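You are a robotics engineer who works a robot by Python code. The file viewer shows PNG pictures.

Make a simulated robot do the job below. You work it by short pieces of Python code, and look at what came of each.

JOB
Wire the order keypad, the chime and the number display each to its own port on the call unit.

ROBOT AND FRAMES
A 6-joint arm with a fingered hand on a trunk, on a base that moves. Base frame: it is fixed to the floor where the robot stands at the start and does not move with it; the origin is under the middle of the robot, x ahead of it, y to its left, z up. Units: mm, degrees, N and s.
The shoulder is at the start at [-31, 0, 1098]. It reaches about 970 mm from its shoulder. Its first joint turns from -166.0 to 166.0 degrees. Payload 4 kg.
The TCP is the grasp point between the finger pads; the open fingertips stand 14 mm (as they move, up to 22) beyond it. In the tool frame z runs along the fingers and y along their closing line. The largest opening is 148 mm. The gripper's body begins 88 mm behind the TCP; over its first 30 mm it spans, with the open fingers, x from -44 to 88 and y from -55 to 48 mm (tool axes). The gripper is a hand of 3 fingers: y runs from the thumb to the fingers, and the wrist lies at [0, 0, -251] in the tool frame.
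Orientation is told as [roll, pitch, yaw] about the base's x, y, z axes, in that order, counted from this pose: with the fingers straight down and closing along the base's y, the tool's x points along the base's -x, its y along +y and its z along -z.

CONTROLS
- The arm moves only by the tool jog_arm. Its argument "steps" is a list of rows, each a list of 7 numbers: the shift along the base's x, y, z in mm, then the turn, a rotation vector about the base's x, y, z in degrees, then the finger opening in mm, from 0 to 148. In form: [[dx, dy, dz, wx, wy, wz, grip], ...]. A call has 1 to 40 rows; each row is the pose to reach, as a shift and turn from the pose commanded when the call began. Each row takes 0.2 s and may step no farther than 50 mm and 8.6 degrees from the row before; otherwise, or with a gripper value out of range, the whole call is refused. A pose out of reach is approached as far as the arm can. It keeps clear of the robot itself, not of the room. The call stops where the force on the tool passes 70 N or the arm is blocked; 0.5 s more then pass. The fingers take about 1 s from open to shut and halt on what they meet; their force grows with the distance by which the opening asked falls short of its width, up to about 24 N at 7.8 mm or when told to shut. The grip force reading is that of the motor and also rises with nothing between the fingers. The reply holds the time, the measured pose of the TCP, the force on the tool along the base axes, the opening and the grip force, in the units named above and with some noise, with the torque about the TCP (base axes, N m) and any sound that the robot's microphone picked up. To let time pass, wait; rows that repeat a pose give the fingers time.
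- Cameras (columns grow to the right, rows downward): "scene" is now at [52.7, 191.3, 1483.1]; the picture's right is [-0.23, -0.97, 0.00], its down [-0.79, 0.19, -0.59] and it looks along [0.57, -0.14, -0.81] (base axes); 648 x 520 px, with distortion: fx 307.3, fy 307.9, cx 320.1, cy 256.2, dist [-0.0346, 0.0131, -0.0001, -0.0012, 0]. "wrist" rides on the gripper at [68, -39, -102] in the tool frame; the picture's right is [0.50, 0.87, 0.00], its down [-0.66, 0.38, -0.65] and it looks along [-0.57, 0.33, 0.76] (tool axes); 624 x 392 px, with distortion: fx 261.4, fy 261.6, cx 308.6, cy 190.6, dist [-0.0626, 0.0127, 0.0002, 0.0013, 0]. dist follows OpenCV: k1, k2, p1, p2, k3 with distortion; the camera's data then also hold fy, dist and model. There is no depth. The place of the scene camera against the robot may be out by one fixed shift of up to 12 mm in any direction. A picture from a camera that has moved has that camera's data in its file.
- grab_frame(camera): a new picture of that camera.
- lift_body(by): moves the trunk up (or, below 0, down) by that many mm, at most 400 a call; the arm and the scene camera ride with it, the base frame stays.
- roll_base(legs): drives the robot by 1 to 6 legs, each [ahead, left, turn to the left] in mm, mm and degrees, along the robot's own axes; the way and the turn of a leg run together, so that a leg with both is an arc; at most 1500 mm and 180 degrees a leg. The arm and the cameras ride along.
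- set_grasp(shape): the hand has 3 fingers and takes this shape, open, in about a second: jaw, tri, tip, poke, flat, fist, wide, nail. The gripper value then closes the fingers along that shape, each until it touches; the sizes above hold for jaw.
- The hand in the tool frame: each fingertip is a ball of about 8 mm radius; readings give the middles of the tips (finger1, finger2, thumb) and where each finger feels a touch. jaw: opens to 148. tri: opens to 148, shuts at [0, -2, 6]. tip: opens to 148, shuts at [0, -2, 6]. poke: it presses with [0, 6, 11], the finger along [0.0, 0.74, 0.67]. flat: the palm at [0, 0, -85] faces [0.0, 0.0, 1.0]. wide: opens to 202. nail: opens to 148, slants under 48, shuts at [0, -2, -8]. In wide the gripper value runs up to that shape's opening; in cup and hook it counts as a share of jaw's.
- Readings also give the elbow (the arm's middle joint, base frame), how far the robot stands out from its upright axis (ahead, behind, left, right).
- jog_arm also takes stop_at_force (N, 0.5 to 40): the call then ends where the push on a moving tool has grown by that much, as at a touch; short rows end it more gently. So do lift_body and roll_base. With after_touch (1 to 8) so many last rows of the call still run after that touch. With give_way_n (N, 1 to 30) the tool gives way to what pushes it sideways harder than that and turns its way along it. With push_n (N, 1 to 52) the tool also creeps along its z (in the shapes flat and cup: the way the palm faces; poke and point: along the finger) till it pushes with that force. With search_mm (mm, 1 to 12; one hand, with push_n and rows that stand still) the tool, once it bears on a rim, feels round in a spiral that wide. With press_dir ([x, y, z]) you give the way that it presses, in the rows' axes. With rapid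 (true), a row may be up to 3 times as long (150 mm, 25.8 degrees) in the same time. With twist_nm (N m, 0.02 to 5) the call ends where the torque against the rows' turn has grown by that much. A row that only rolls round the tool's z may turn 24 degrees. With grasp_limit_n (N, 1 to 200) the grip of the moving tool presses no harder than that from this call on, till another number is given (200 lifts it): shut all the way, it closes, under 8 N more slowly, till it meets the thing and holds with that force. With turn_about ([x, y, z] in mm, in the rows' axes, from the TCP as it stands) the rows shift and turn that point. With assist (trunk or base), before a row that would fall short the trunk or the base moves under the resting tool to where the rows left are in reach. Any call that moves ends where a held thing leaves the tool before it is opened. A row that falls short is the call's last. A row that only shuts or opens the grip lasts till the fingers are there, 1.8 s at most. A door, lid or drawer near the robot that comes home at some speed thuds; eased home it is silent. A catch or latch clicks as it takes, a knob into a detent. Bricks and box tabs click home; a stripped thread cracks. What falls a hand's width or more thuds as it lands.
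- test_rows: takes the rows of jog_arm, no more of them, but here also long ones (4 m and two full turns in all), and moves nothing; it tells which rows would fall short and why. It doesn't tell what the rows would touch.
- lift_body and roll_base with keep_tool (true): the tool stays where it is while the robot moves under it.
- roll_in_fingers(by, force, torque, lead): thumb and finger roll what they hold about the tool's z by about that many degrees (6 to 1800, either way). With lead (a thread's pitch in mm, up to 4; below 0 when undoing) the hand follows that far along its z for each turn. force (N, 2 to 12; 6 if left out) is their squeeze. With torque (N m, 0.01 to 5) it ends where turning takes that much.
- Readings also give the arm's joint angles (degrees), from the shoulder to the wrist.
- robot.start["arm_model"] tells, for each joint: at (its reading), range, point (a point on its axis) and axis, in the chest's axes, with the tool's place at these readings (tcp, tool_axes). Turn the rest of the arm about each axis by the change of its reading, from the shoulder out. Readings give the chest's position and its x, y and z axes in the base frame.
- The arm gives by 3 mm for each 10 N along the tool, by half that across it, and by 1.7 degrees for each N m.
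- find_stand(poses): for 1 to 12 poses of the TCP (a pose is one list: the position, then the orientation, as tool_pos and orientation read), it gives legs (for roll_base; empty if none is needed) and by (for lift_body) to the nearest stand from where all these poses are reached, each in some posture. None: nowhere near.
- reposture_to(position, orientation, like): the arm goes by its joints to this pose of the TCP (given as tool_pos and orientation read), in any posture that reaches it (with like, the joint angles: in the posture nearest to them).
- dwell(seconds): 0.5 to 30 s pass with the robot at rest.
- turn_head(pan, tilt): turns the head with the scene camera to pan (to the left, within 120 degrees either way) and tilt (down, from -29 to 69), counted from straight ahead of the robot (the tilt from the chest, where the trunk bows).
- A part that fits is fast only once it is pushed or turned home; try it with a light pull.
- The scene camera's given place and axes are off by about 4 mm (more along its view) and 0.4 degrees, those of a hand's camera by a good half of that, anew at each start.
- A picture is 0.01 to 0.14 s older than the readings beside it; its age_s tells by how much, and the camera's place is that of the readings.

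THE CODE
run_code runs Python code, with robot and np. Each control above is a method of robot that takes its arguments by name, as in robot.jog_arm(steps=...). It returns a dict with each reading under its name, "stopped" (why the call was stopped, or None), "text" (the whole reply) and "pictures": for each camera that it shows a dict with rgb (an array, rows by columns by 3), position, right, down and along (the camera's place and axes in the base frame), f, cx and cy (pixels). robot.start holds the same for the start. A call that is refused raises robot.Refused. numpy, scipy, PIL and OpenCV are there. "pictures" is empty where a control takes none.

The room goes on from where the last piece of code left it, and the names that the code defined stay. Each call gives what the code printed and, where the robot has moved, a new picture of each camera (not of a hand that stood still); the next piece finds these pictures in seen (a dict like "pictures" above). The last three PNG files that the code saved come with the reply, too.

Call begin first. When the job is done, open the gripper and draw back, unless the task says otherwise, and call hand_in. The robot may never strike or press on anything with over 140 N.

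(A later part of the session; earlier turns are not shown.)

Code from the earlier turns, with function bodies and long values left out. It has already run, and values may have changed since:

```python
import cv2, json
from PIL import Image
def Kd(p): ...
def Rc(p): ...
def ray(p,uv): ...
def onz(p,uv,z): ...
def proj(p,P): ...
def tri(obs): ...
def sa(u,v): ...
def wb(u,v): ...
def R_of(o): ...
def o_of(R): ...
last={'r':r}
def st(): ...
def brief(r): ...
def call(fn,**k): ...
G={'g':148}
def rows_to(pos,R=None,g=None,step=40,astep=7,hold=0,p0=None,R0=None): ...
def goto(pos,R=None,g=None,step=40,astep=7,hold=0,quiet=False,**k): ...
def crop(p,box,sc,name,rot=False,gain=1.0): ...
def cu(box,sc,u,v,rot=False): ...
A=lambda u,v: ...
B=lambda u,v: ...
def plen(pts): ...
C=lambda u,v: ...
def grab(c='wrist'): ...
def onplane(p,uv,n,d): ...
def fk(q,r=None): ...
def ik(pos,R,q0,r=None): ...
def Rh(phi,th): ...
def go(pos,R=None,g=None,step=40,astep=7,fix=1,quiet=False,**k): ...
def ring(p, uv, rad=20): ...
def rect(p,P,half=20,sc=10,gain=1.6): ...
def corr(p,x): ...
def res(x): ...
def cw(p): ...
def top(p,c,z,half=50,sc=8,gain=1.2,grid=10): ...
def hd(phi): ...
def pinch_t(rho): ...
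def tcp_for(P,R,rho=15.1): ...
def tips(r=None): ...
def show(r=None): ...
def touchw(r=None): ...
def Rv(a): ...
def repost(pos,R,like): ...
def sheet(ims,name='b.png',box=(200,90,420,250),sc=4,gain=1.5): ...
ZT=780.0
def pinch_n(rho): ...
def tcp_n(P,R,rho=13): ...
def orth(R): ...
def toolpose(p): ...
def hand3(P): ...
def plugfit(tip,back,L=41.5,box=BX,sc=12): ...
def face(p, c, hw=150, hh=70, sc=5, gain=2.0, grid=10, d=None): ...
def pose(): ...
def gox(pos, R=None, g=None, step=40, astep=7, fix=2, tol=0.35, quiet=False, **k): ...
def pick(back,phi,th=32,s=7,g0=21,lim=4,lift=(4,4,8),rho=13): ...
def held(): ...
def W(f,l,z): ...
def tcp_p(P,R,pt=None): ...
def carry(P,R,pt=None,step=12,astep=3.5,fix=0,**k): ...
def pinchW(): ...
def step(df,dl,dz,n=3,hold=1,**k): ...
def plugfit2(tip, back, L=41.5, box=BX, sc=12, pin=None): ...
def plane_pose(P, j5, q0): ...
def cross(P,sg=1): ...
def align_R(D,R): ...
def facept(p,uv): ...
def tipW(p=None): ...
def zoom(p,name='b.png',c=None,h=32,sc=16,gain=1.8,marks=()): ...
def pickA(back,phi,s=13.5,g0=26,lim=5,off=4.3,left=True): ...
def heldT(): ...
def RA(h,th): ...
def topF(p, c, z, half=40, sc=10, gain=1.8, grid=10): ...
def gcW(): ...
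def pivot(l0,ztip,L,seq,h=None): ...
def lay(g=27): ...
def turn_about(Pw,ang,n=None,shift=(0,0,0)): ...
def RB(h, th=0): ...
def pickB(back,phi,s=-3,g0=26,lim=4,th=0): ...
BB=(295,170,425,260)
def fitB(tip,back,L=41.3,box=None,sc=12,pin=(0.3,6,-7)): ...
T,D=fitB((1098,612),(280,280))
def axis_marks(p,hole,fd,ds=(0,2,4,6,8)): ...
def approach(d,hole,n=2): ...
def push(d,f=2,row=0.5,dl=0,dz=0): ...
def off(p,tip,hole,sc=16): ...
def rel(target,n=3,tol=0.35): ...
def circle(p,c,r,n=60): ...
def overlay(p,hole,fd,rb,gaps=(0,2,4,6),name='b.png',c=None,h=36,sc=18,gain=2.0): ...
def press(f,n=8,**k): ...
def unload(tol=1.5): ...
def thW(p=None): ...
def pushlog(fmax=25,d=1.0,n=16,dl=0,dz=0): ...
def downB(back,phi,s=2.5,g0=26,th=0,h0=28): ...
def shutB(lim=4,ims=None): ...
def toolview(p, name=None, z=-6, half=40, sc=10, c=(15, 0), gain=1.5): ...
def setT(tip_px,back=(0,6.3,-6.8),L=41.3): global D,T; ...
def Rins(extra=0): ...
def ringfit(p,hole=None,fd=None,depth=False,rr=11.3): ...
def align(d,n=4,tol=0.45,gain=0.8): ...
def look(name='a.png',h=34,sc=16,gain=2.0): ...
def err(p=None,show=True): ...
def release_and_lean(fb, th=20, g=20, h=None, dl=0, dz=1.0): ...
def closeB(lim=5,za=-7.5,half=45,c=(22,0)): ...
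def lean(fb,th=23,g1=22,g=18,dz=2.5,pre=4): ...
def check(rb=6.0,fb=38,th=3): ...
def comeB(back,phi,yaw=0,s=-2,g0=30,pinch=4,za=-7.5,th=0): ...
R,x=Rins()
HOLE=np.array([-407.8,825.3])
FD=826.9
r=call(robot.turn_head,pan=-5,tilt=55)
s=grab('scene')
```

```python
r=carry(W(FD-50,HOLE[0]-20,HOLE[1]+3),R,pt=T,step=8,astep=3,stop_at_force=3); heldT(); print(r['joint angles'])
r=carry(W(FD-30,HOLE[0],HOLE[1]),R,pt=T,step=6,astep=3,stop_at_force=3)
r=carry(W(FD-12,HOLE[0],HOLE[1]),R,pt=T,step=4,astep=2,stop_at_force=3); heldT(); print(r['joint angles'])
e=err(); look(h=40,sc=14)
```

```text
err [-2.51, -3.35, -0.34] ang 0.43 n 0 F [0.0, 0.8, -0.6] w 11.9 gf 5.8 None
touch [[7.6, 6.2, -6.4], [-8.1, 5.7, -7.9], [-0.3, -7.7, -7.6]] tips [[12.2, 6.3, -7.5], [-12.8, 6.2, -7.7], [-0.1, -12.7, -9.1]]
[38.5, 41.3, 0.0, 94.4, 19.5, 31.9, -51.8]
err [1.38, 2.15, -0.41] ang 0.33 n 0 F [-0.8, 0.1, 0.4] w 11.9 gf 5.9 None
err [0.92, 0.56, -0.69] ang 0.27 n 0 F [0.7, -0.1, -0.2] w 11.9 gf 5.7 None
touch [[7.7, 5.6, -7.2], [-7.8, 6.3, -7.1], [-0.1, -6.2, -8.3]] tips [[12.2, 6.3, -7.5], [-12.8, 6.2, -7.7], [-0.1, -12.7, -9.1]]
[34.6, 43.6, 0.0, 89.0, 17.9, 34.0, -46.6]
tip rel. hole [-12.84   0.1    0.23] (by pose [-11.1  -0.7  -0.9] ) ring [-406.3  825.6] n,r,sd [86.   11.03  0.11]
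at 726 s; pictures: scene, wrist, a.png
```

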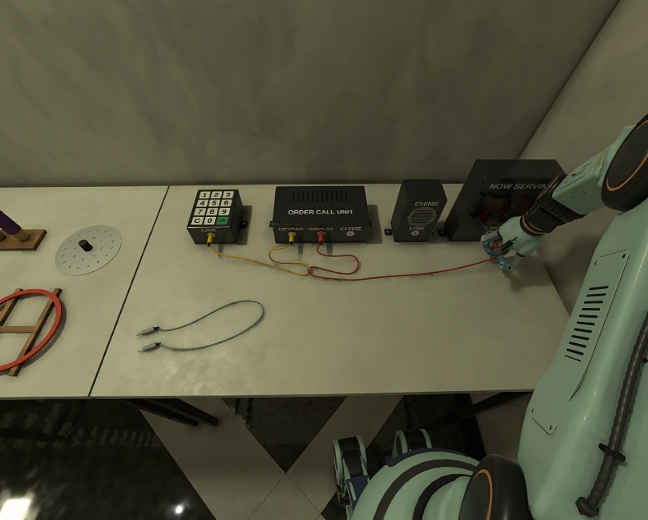

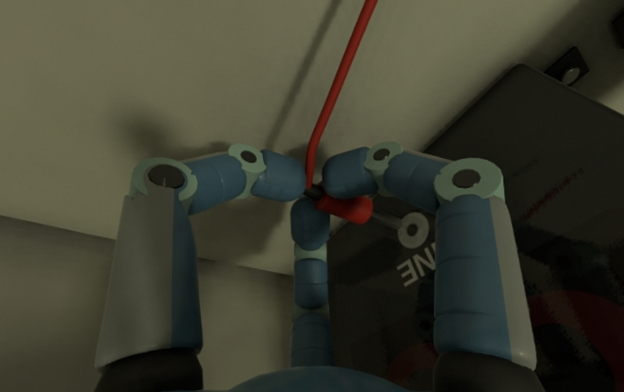

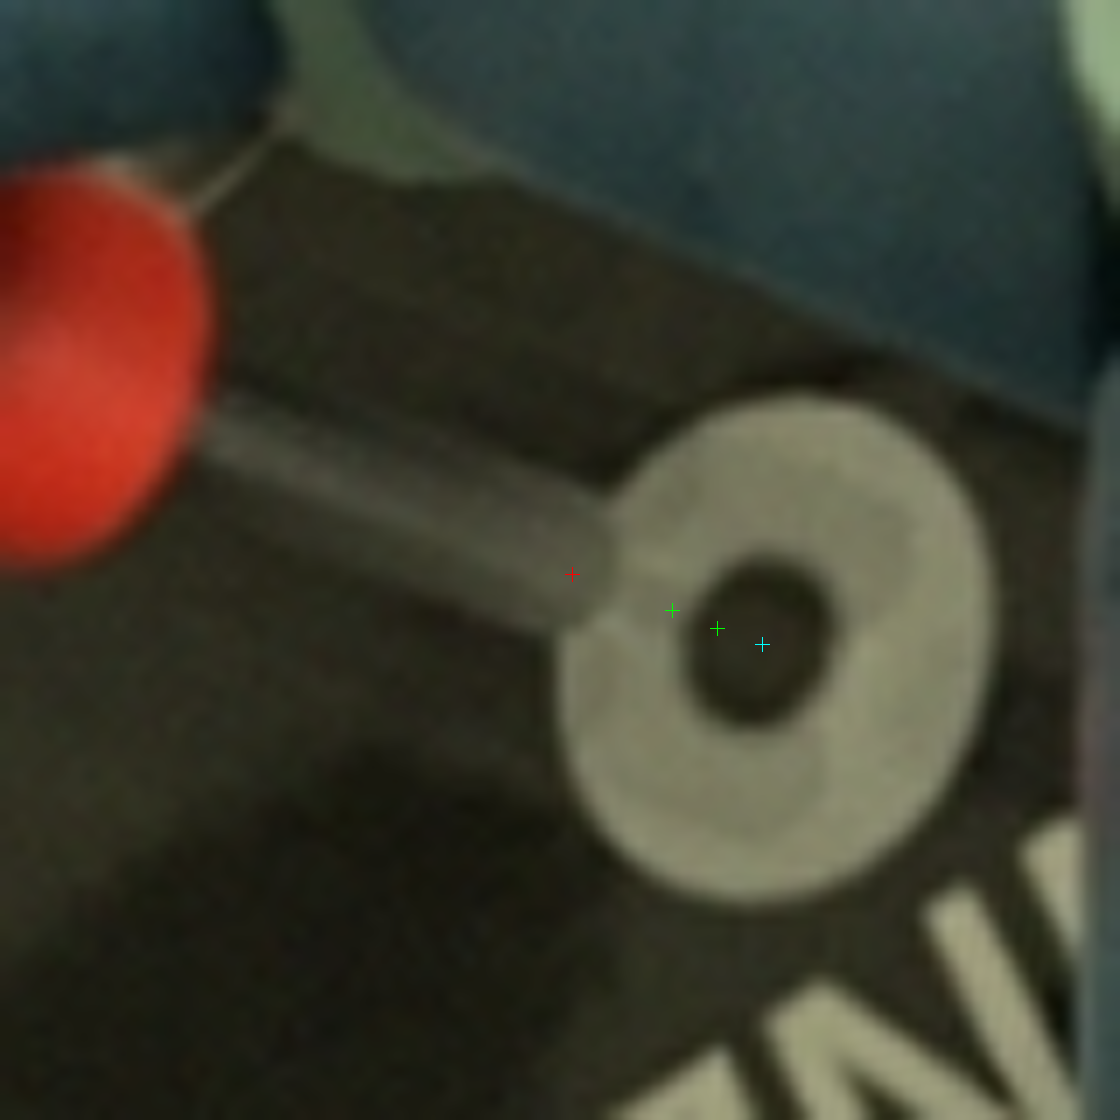

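```python
setT(cu(last['box'],14,557,558),back=(-0.6,3.9,-7.0),L=57.6); print(Rins()[1])
e=align(3); ims=[look(None,h=40,sc=10)]
if np.abs(e[1:]).max()<0.8:
    r=push(-e[0]+3,f=3,dl=-e[1],dz=-e[2]); e=err(); ims.append(look(None,h=40,sc=10))
Image.fromarray(np.hstack(ims)).save('a.png')
```

```text
T [-3.73 60.6   2.67] yaw-left -3.2 nose-down 9.7
[-1.74  9.68]
tip rel. hole [-12.92  -0.18  -0.81] (by pose [-11.2  -1.1  -1.9] ) ring [-406.3  825.6] n,r,sd [85.   11.02  0.1 ]
tip rel. hole [-5.4  -0.28 -1.07] (by pose [-5.1 -0.4 -1.3] ) ring [-406.5  825.7] n,r,sd [85.   11.14  0.2 ]
tip rel. hole [-2.9  -0.11  0.9 ] (by pose [-2.2 -0.5  0.4] ) ring [-405.9  825.9] n,r,sd [84.   11.11  0.12]
tip rel. hole [-2.54  0.41  0.51] (by pose [-2.5  0.4  0.5] ) ring [-407.1  824.6] n,r,sd [83.   11.17  0.13]
tip rel. hole [-2.86 -0.58  0.63] (by pose [-2.6 -0.7  0.4] ) ring [-407.3  825. ] n,r,sd [84.   11.14  0.12]
tip [   4.51 -407.98  824.15] F(f,l,z) [-0.13  0.29 -0.4 ] None None
touch [[7.0, 5.8, -6.9], [-7.6, 6.4, -7.1], [-0.1, -6.3, -7.0]] tips [[12.2, 6.3, -7.5], [-12.8, 6.2, -7.7], [-0.1, -12.7, -9.1]]
tip rel. hole [ 3.48  0.21 -1.67] (by pose [ 4.2 -0.2 -2.2] ) ring [-407.8  826.4] n,r,sd [85.  11.1  0.1]
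at 733 s; pictures: scene, wrist, a.png
```

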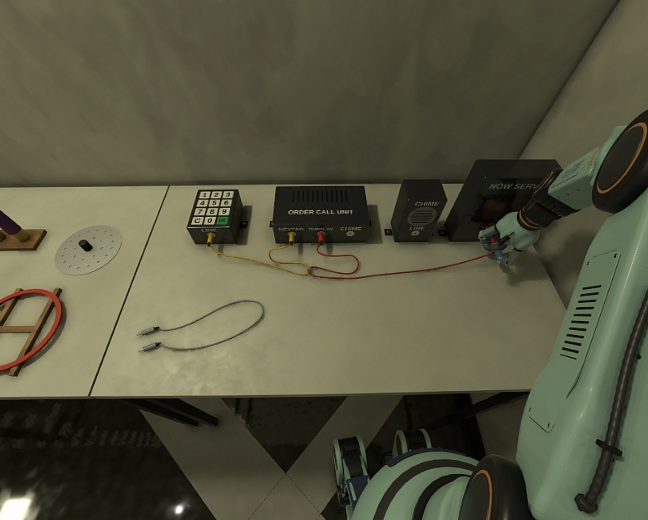

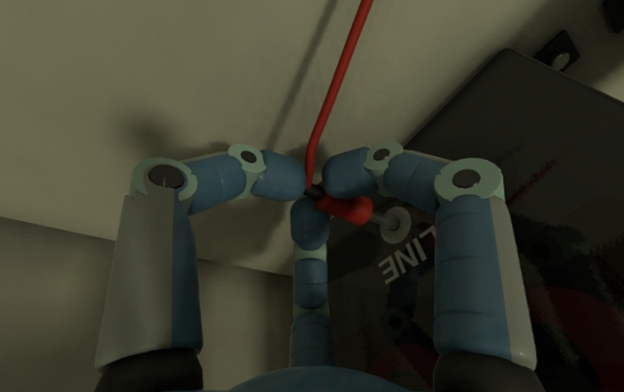

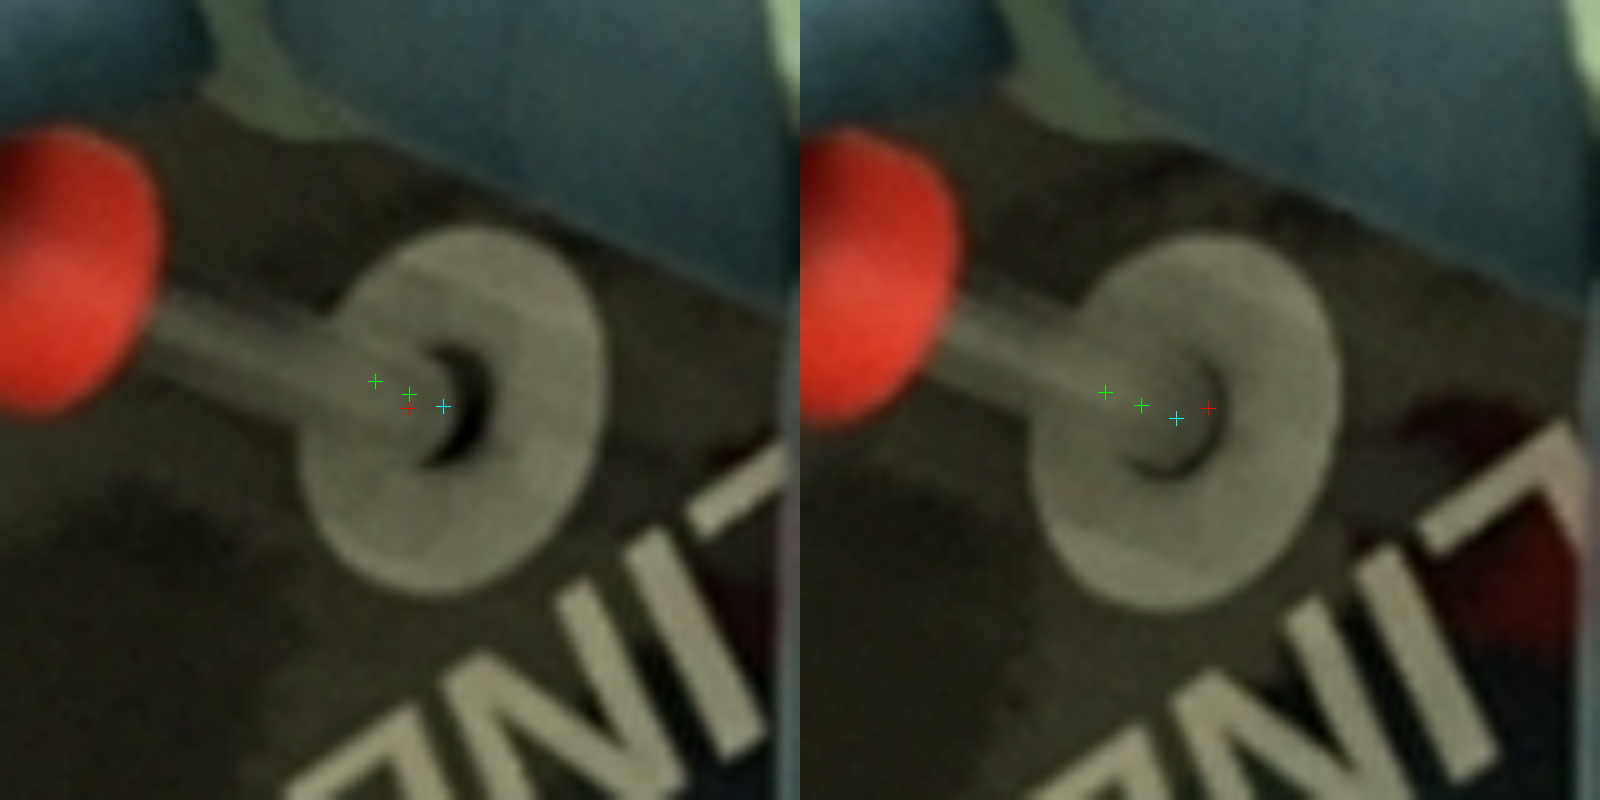

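```python
for i in range(4):
    r=push(4.2,f=4.5,row=0.7,dl=-e[1]*.4,dz=-e[2]*.4); brief(r); e=err()
    if r['stopped'] or e[0]>14: break
look(h=44,sc=12)
```

```text
tip [   8.78 -407.98  824.98] F(f,l,z) [ 0.39  0.13 -1.1 ] None None
touch [[7.2, 5.8, -7.1], [-7.4, 5.8, -6.6], [-0.2, -7.3, -7.5]] tips [[12.2, 6.3, -7.5], [-12.8, 6.2, -7.7], [-0.1, -12.7, -9.1]]
t 734.5 pos [737.2, -469.8, 819.3] o [8.9, 0.1, -91.8] F [0.4, 0.1, -1.1] M [0.0, 0.0, 0.0] w 11.9 gf 5.9 stop None
tip rel. hole [6.96 0.45 0.23] (by pose [ 8.5 -0.4 -0.9] ) ring [-407.5  825.9] n,r,sd [85.   11.02  0.09]
tip [  11.77 -407.62  826.43] F(f,l,z) [-3.93  0.17 -0.9 ] None None
touch [[7.3, 4.7, -6.9], [-6.7, 4.7, -7.5], [0.8, -7.1, -6.9]] tips [[12.8, 4.8, -8.1], [-13.3, 4.1, -8.2], [0.6, -13.7, -8.3]]
t 736.1 pos [741.1, -470.6, 817.5] o [8.9, 0.1, -91.8] F [-3.9, 0.5, -0.9] M [-0.01, -0.03, 0.02] w 12.4 gf 5.9 stop None
tip rel. hole [10.66 -0.11  0.4 ] (by pose [11.5 -0.6 -0.2] ) ring [-407.   826.7] n,r,sd [81.   11.09  0.11]
tip [  16.16 -407.64  823.02] F(f,l,z) [-2.48 -0.31  0.6 ] None None
touch [[6.8, 5.0, -7.3], [-6.6, 4.8, -7.0], [0.4, -8.2, -8.0]] tips [[12.8, 4.8, -8.1], [-13.3, 4.1, -8.2], [0.6, -13.7, -8.3]]
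t 737.7 pos [745.4, -472.5, 815.9] o [8.9, 0.1, -91.8] F [-2.5, -0.1, 0.6] M [-0.05, -0.02, 0.01] w 12.4 gf 6.1 stop None
tip rel. hole [14.91 -0.57 -1.57] (by pose [15.9 -1.2 -2.3] ) ring [-406.5  825.4] n,r,sd [74.   11.07  0.17]
at 738 s; pictures: scene, wrist, a.png
```

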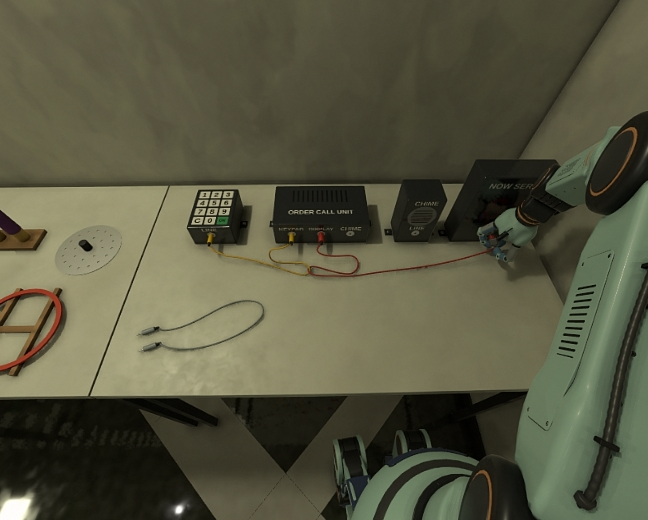

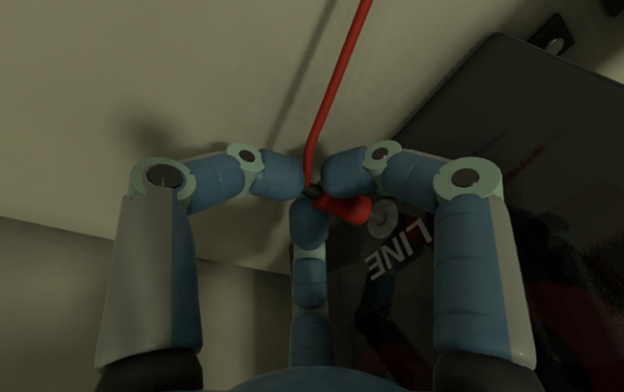

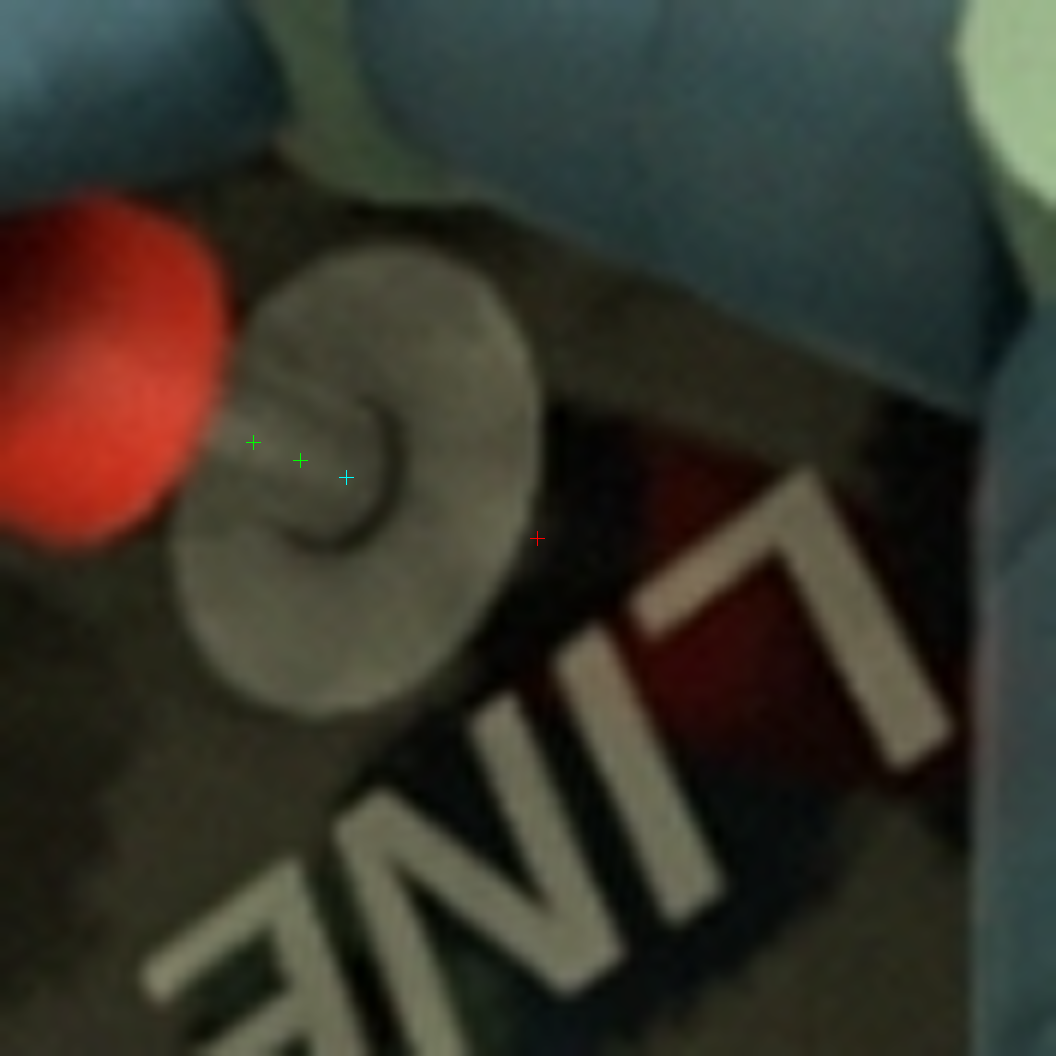

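```python
HOLE=np.array([-407.3,825.2]); FD=827.6
fb=57.6+9.5-e[0]+0.7; print('boot end',fb)
r=lean(fb)
```

```text
boot end 52.89462448231405
t 738.7 pos [745.7, -472.4, 816.2] o [12.5, 0.0, -92.4] F [0.1, 0.1, 0.5] M [0.0, 0.01, 0.0] w 22.4 gf 0.0 stop None
touch None tips [[16.5, 10.0, -9.5], [-17.0, 10.2, -8.5], [0.4, -20.5, -8.1]]
err [0.47, 0.67, -2.75] ang 0.12 n 1 F [0.0, -0.1, 0.3] w 23.0 gf 0.1 None
touch None tips [[14.2, 8.6, -8.3], [-14.3, 7.8, -8.4], [0.6, -17.1, -7.9]]
[ -62.56 -405.95  825.31] [35.8, 41.6, 0.0, 95.9, 49.3, 21.8, -74.0]
at 742 s; pictures: scene, wrist, a.png
```

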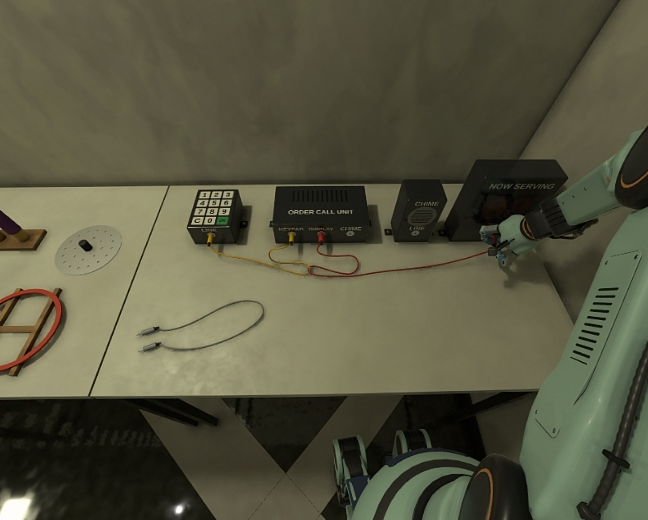

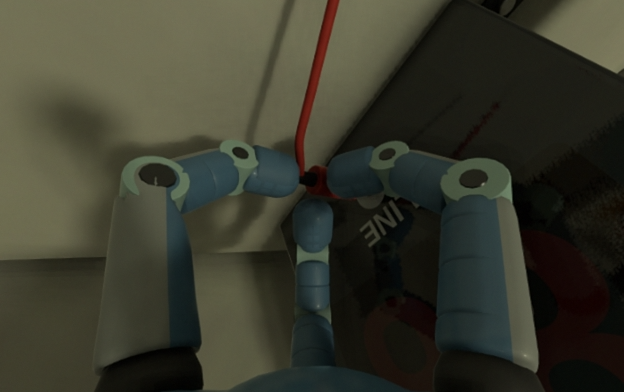

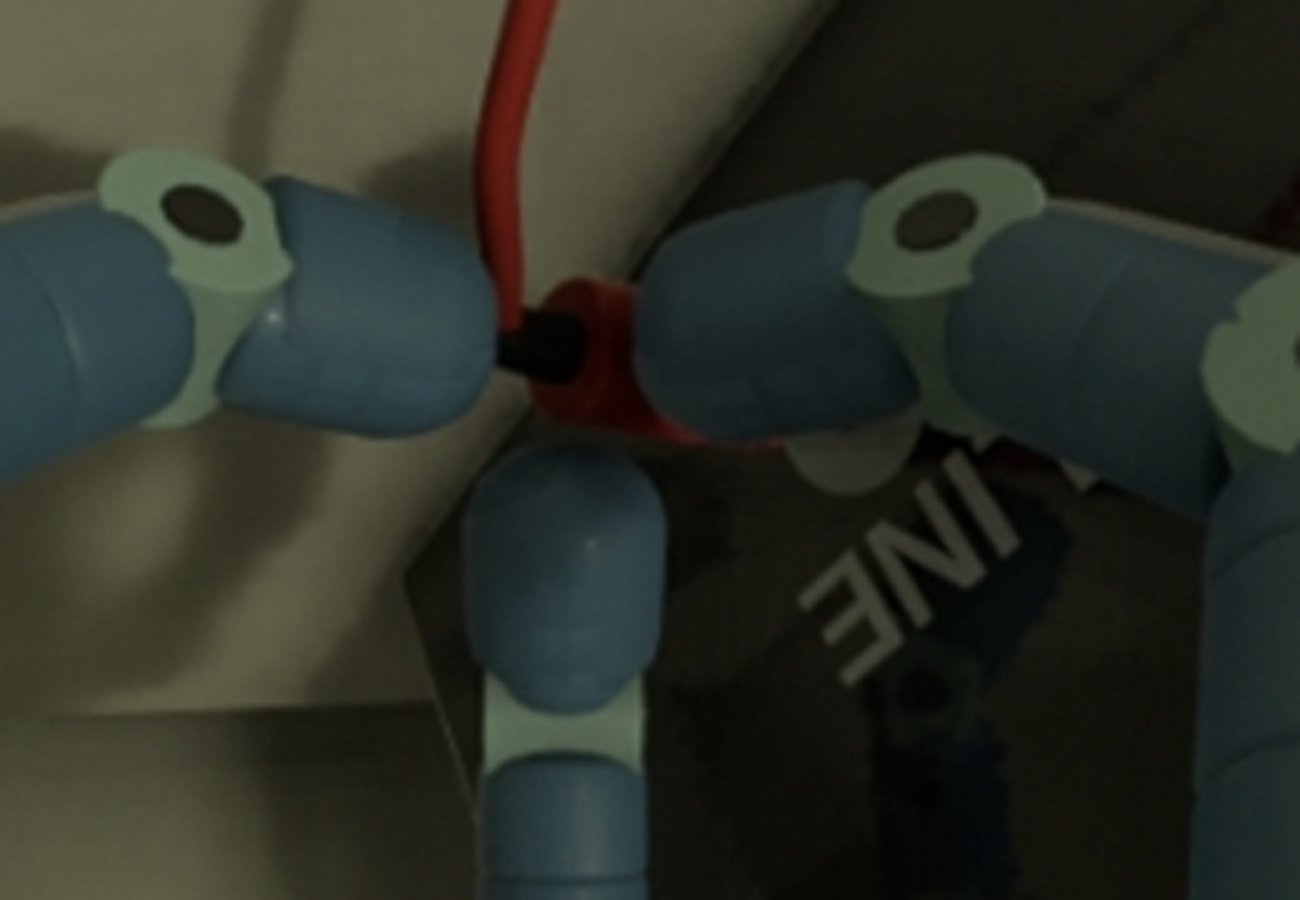

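```python
r=step(0.5,-0.7,1.5,n=2)
r=pushlog(24,1.4,26)
p=grab(); Image.fromarray(cv2.resize(p['rgb'][110:290,200:460],None,fx=5,fy=5,interpolation=cv2.INTER_CUBIC)).save('a.png')
p=check(7.3,th=10)
```

```text
0 thumb [ -60.1 -406.2  828.5] F -0.6 0.1 0.4 M [-0.01, 0.03, -0.01] w 17.0 gf 0.2 [None, None, [0.6, -12.1, -1.6]] None None
1 thumb [ -59.7 -407.8  827.5] F -3.5 0.1 1.0 M [0.0, 0.06, -0.01] w 17.0 gf 0.1 [None, None, [0.0, -13.0, 0.5]] None None
2 thumb [ -59.7 -407.9  827.7] F -3.7 0.2 -0.2 M [-0.01, 0.02, 0.0] w 17.2 gf 0.1 [None, None, [1.6, -11.9, -0.8]] None None
3 thumb [ -59.3 -407.4  827.7] F -4.5 -0.1 0.1 M [-0.01, 0.04, 0.01] w 16.9 gf 0.2 [None, None, [0.3, -12.0, 0.1]] None None
4 thumb [ -58.4 -407.7  828.7] F -5.9 0.1 0.5 M [0.0, 0.05, 0.01] w 17.5 gf 0.0 [None, None, [1.6, -12.9, -1.3]] None None
5 thumb [ -57.1 -406.7  829.6] F -7.8 -0.2 -0.1 M [0.0, 0.03, -0.01] w 17.7 gf 0.0 [None, None, [0.7, -13.1, -0.5]] None None
6 thumb [ -56.8 -406.6  829.1] F -11.4 -0.0 1.4 M [0.01, 0.04, 0.01] w 17.9 gf 0.1 [None, None, [0.5, -13.0, -0.2]] None None
7 thumb [ -56.6 -406.3  828.5] F -15.4 0.2 2.4 M [0.0, 0.12, 0.02] w 17.9 gf 0.0 [None, None, [0.7, -13.1, -0.2]] None None
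8 thumb [ -57.4 -406.8  829.2] F -17.6 -0.6 2.3 M [0.03, 0.11, 0.01] w 17.9 gf 0.0 [None, None, [0.3, -13.3, 0.0]] None None
9 thumb [ -47.8 -407.6  830.2] F -9.3 -0.6 -1.0 M [0.05, 0.02, 0.0] w 15.9 gf 0.1 [None, None, [0.4, -8.9, -1.5]] None None
10 thumb [ -47.7 -407.3  828.9] F -7.3 -0.2 -0.0 M [0.01, 0.06, 0.01] w 16.8 gf 0.1 [None, None, [-0.3, -12.8, -0.7]] None None
11 thumb [ -47.5 -407.4  829.1] F -7.8 -0.4 0.7 M [-0.01, 0.05, -0.01] w 17.3 gf 0.0 [None, None, [0.4, -10.9, -1.7]] None None
12 thumb [ -48.3 -408.2  827.7] F -10.0 0.1 2.0 M [-0.03, 0.06, 0.01] w 17.7 gf 0.1 [None, None, [1.1, -13.0, -0.8]] None None
13 thumb [ -47.7 -408.9  828.3] F -12.3 -0.6 2.5 M [0.01, 0.07, 0.03] w 17.4 gf 0.0 [None, None, [1.4, -13.1, 1.1]] None None
14 thumb [ -44.4 -408.4  828.8] F -13.3 -1.1 1.1 M [-0.01, 0.04, 0.04] w 17.3 gf 0.2 [None, None, [-0.3, -13.3, 0.2]] None None
15 thumb [ -45.6 -408.   828.8] F -15.5 -2.0 0.8 M [-0.03, 0.08, 0.05] w 17.4 gf 0.1 [None, None, [-0.4, -12.6, 0.4]] None None
16 thumb [ -47.4 -407.9  829.4] F -17.4 -2.4 0.7 M [-0.05, 0.06, 0.04] w 17.8 gf 0.1 [None, None, [0.1, -13.5, -0.3]] None None
17 thumb [ -46.6 -407.7  828.8] F -20.8 -0.9 0.7 M [0.0, 0.11, 0.02] w 18.1 gf 0.1 [None, None, [-0.1, -13.1, 0.2]] None None
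18 thumb [ -46.6 -407.8  829. ] F -23.2 -1.1 1.0 M [-0.02, 0.13, 0.03] w 17.5 gf 0.1 [None, None, [-0.2, -13.3, -0.4]] None None
19 thumb [ -46.9 -408.5  829.9] F -28.0 -1.1 2.3 M [0.0, 0.13, 0.01] w 17.9 gf 0.1 [None, None, [-0.4, -12.8, 0.1]] None None
err [-0.21, -0.64, -0.91] ang 0.28 n 0 F [-0.6, 0.4, 0.5] w 29.5 gf 0.1 None
touch None tips [[20.2, 11.4, -7.8], [-19.6, 11.8, -6.9], [-0.6, -23.8, -7.7]]
[-407.    823.64] (15, np.float64(12.711763475530876), np.float64(0.047277357636357764))
at 763 s; pictures: scene, wrist, a.png, b.png
```

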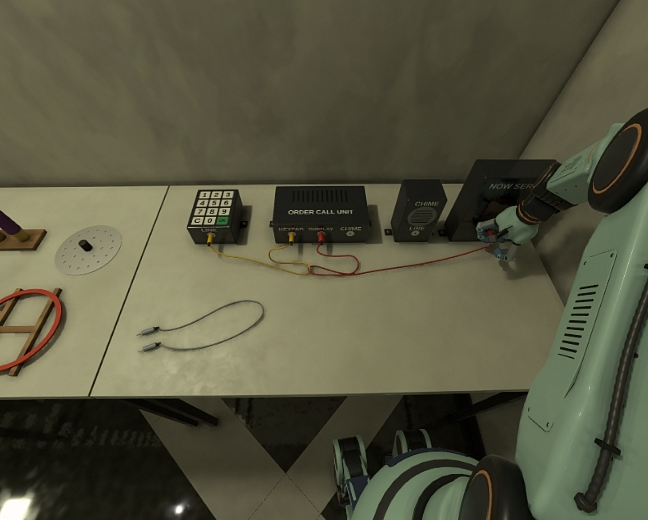

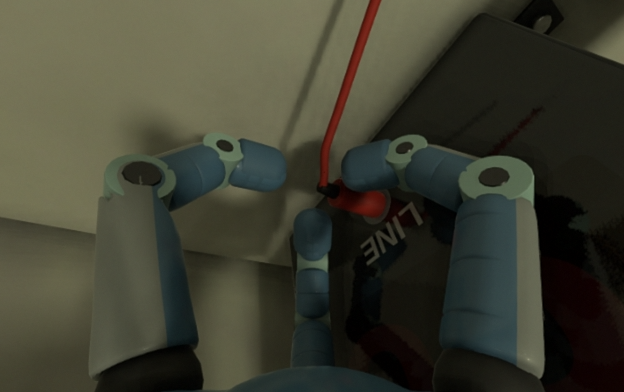

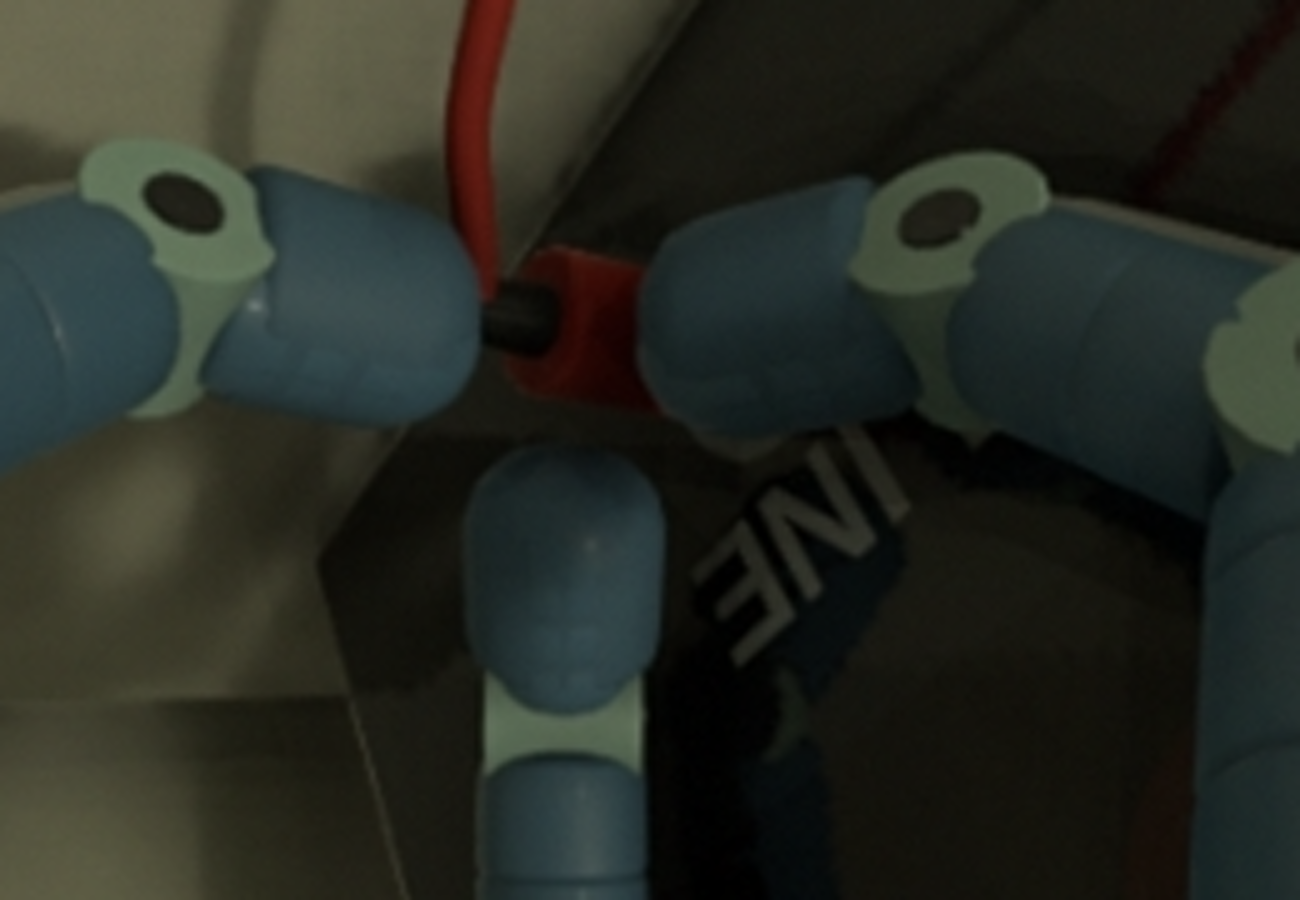

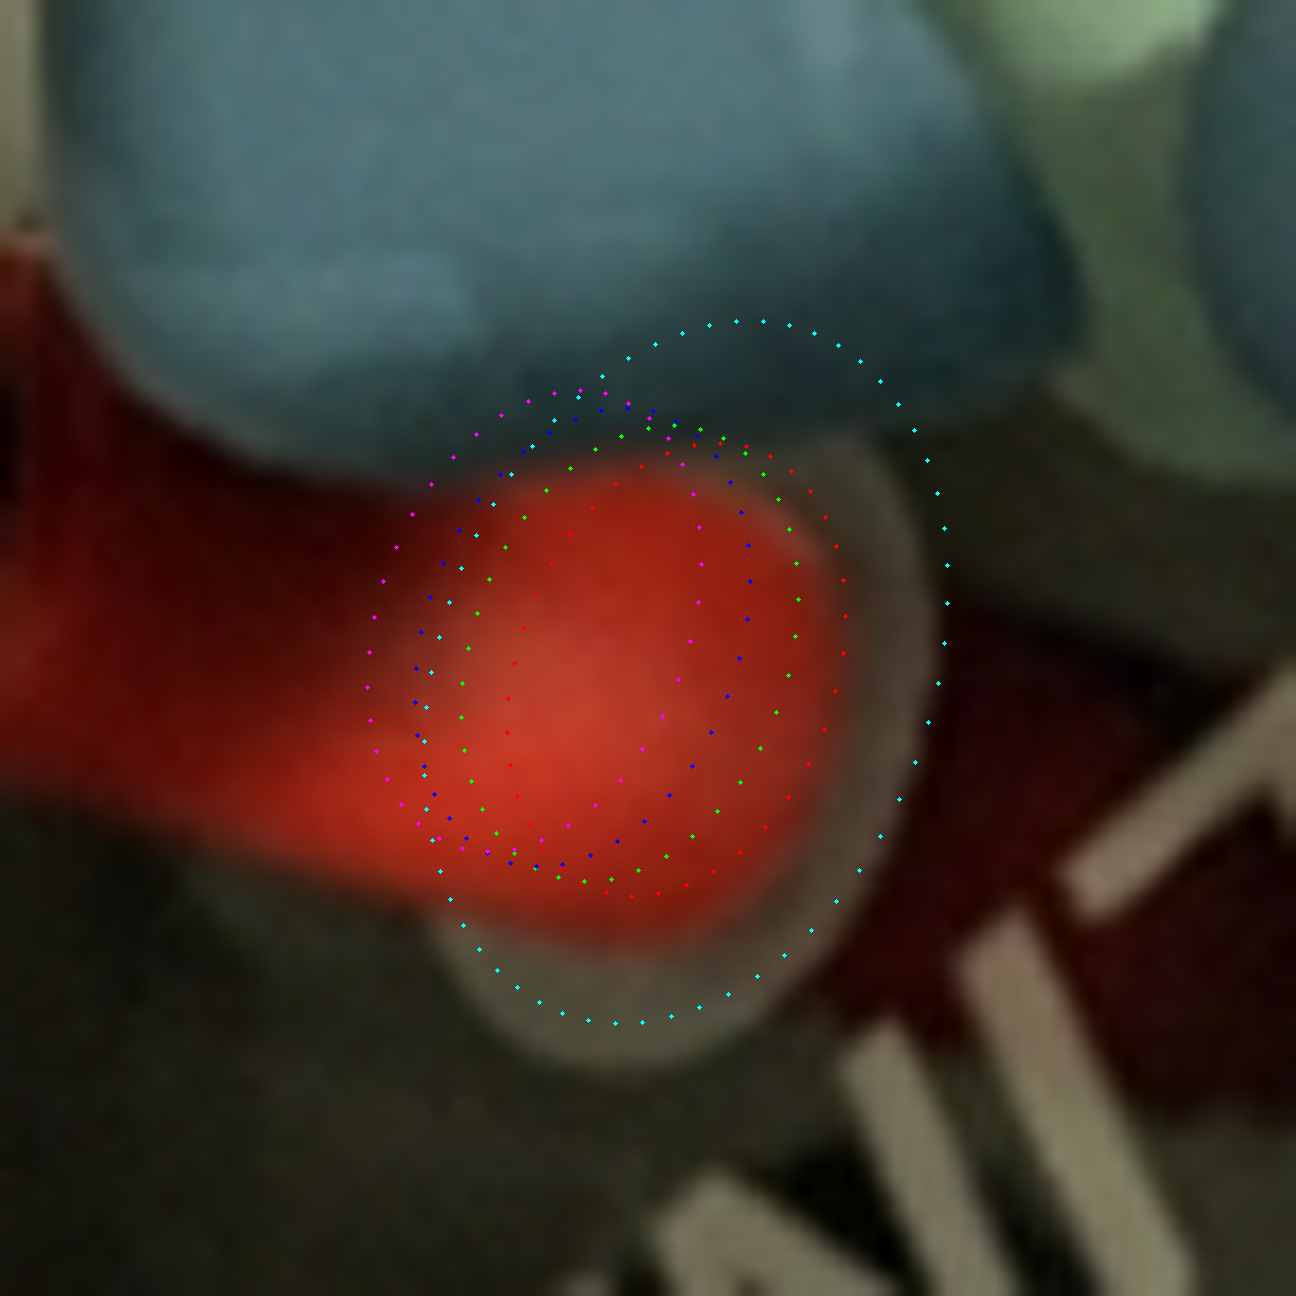

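```python
r=step(-18,0,8,n=4); 
r=call(robot.jog_arm,steps=[[0,0,0,0,0,0,30]]); 
r=step(0,-22,0,n=4)
r=call(robot.jog_arm,steps=[[0,0,0,0,0,0,44]]*2); G['g']=44
p=grab(); Image.fromarray(face(cw(p),(HOLE[0],HOLE[1]),hw=25,hh=25,sc=20,gain=2.6,grid=5)).save('a.png')
```

```text
at 767 s; pictures: scene, wrist, a.png
```

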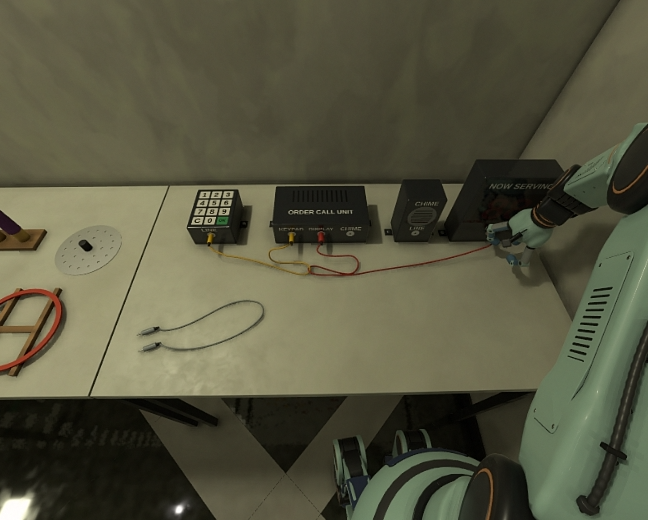

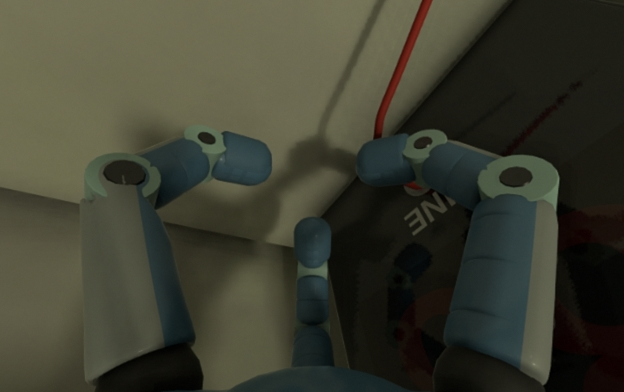

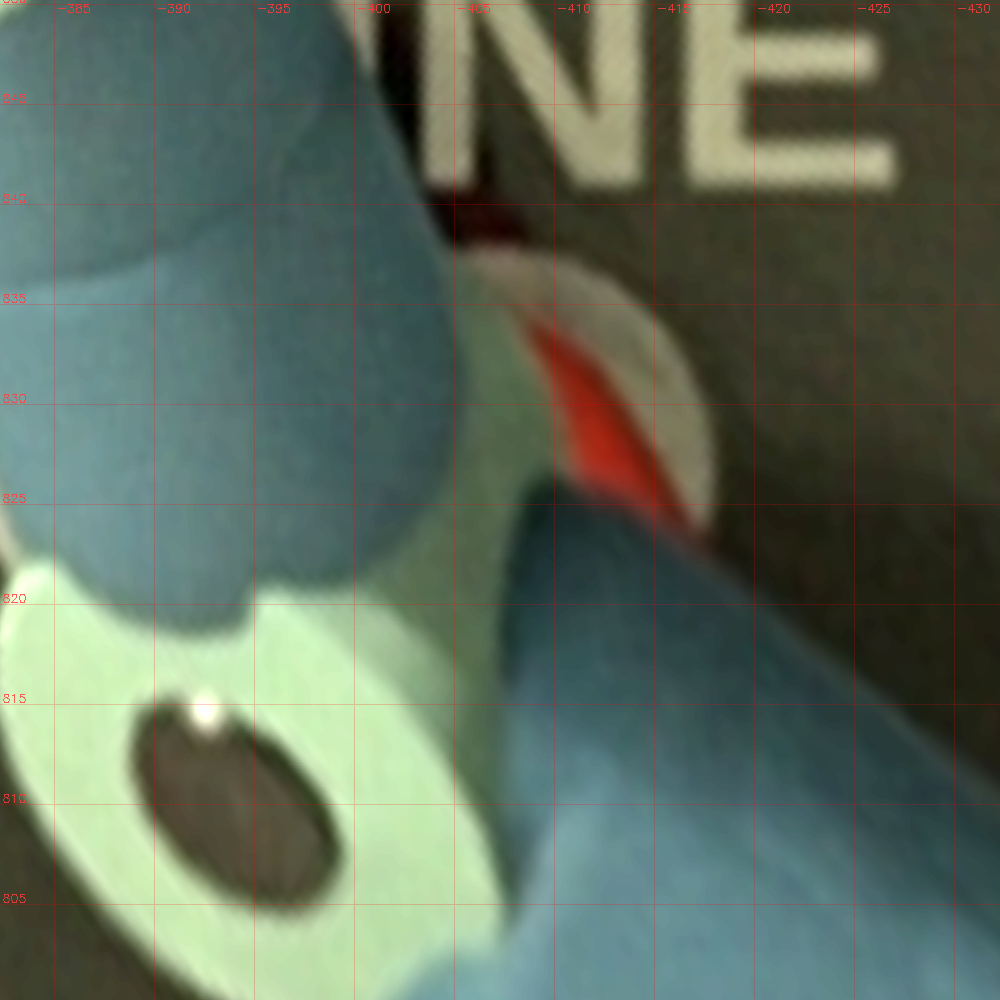

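```python
r=step(-6,0,22,n=4,stop_at_force=3); brief(r)
r=step(0,62,0,n=6,stop_at_force=3); brief(r)
p=grab(); Image.fromarray(face(cw(p),(HOLE[0],HOLE[1]),hw=25,hh=25,sc=20,gain=2.6,grid=5)).save('a.png')
```

```text
t 768.4 pos [722.4, -491.0, 855.4] o [9.9, 0.2, -94.5] F [0.8, -0.1, -0.2] M [0.02, 0.0, -0.01] w 46.3 gf 0.1 stop None
t 771.2 pos [729.0, -431.9, 852.9] o [9.9, 0.2, -94.5] F [0.7, -0.4, -0.7] M [0.03, -0.01, -0.02] w 46.3 gf 0.0 stop None
at 771 s; pictures: scene, wrist, a.png
```

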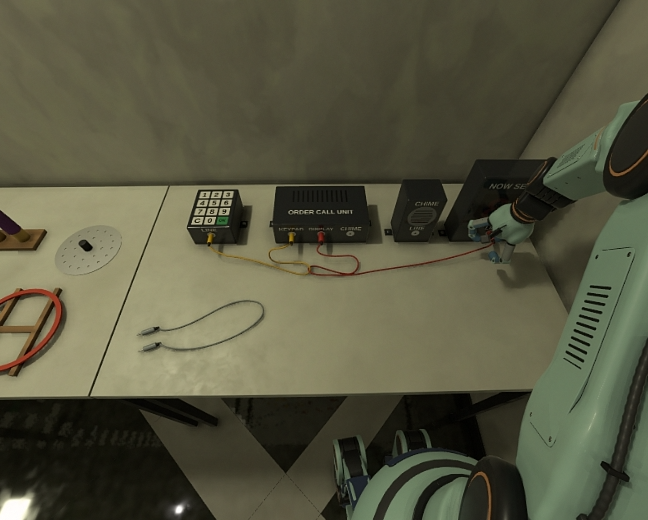

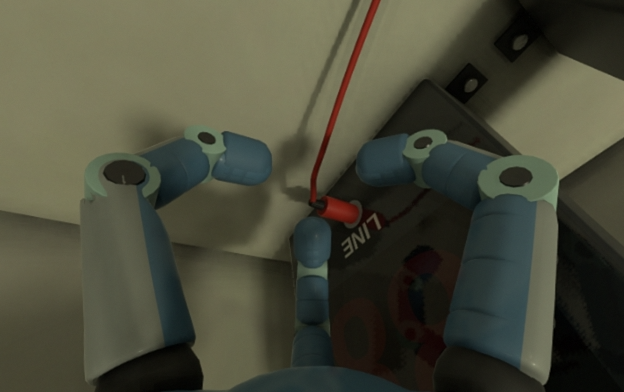

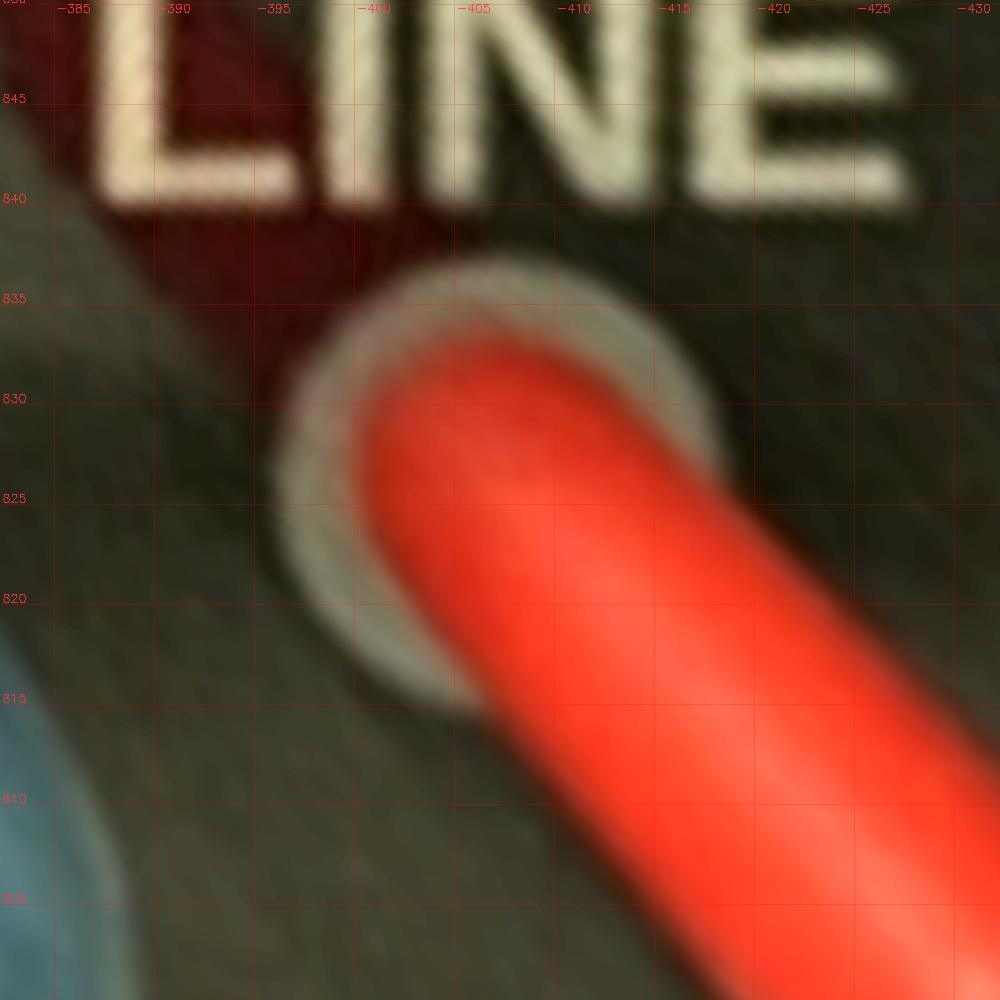

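```python
r=gox([640,-380,ZT+150],RB(0),g=60,step=25,fix=0)
r=gox([620,-200,ZT+160],RB(20),g=60,step=30,fix=0)
r=call(robot.roll_base,legs=[[0,170,0]]); print(r['robot x, y, heading'],r['stopped']); brief(r)
r=gox([600,250,ZT+130],RB(80),g=70,step=30,fix=0)
r=gox([585,400,ZT+70],RB(112),g=80,step=25,fix=0); print(r['joint angles'])
p=grab(); Image.fromarray(top(cw(p),(585,405),ZT+6,half=70,sc=7)).save('a.png')
```

```text
err [-2.17, 2.32, -1.83] ang 0.30 n 0 F [0.6, 0.6, 0.0] w 60.2 gf 0.1 None
err [0.73, -2.89, 4.7] ang 0.45 n 0 F [0.6, 0.0, 0.2] w 60.2 gf 0.1 None
[244.2, 21.4, -0.7] None
t 776.7 pos [621.1, -37.2, 943.3] o [-0.2, -0.1, -70.1] F [-0.3, -0.7, -0.4] M [0.01, 0.0, -0.01] w 60.2 gf 0.1 stop None
err [-1.55, 1.46, 2.17] ang 0.14 n 0 F [1.1, 0.0, 0.4] w 70.2 gf 0.1 None
err [1.3, -1.77, -1.17] ang 0.28 n 0 F [-0.6, 0.0, -1.0] w 79.1 gf 0.0 None
[-46.4, 37.1, 0.0, 98.1, -10.3, 39.1, -58.2]
at 781 s; pictures: scene, wrist, a.png
```

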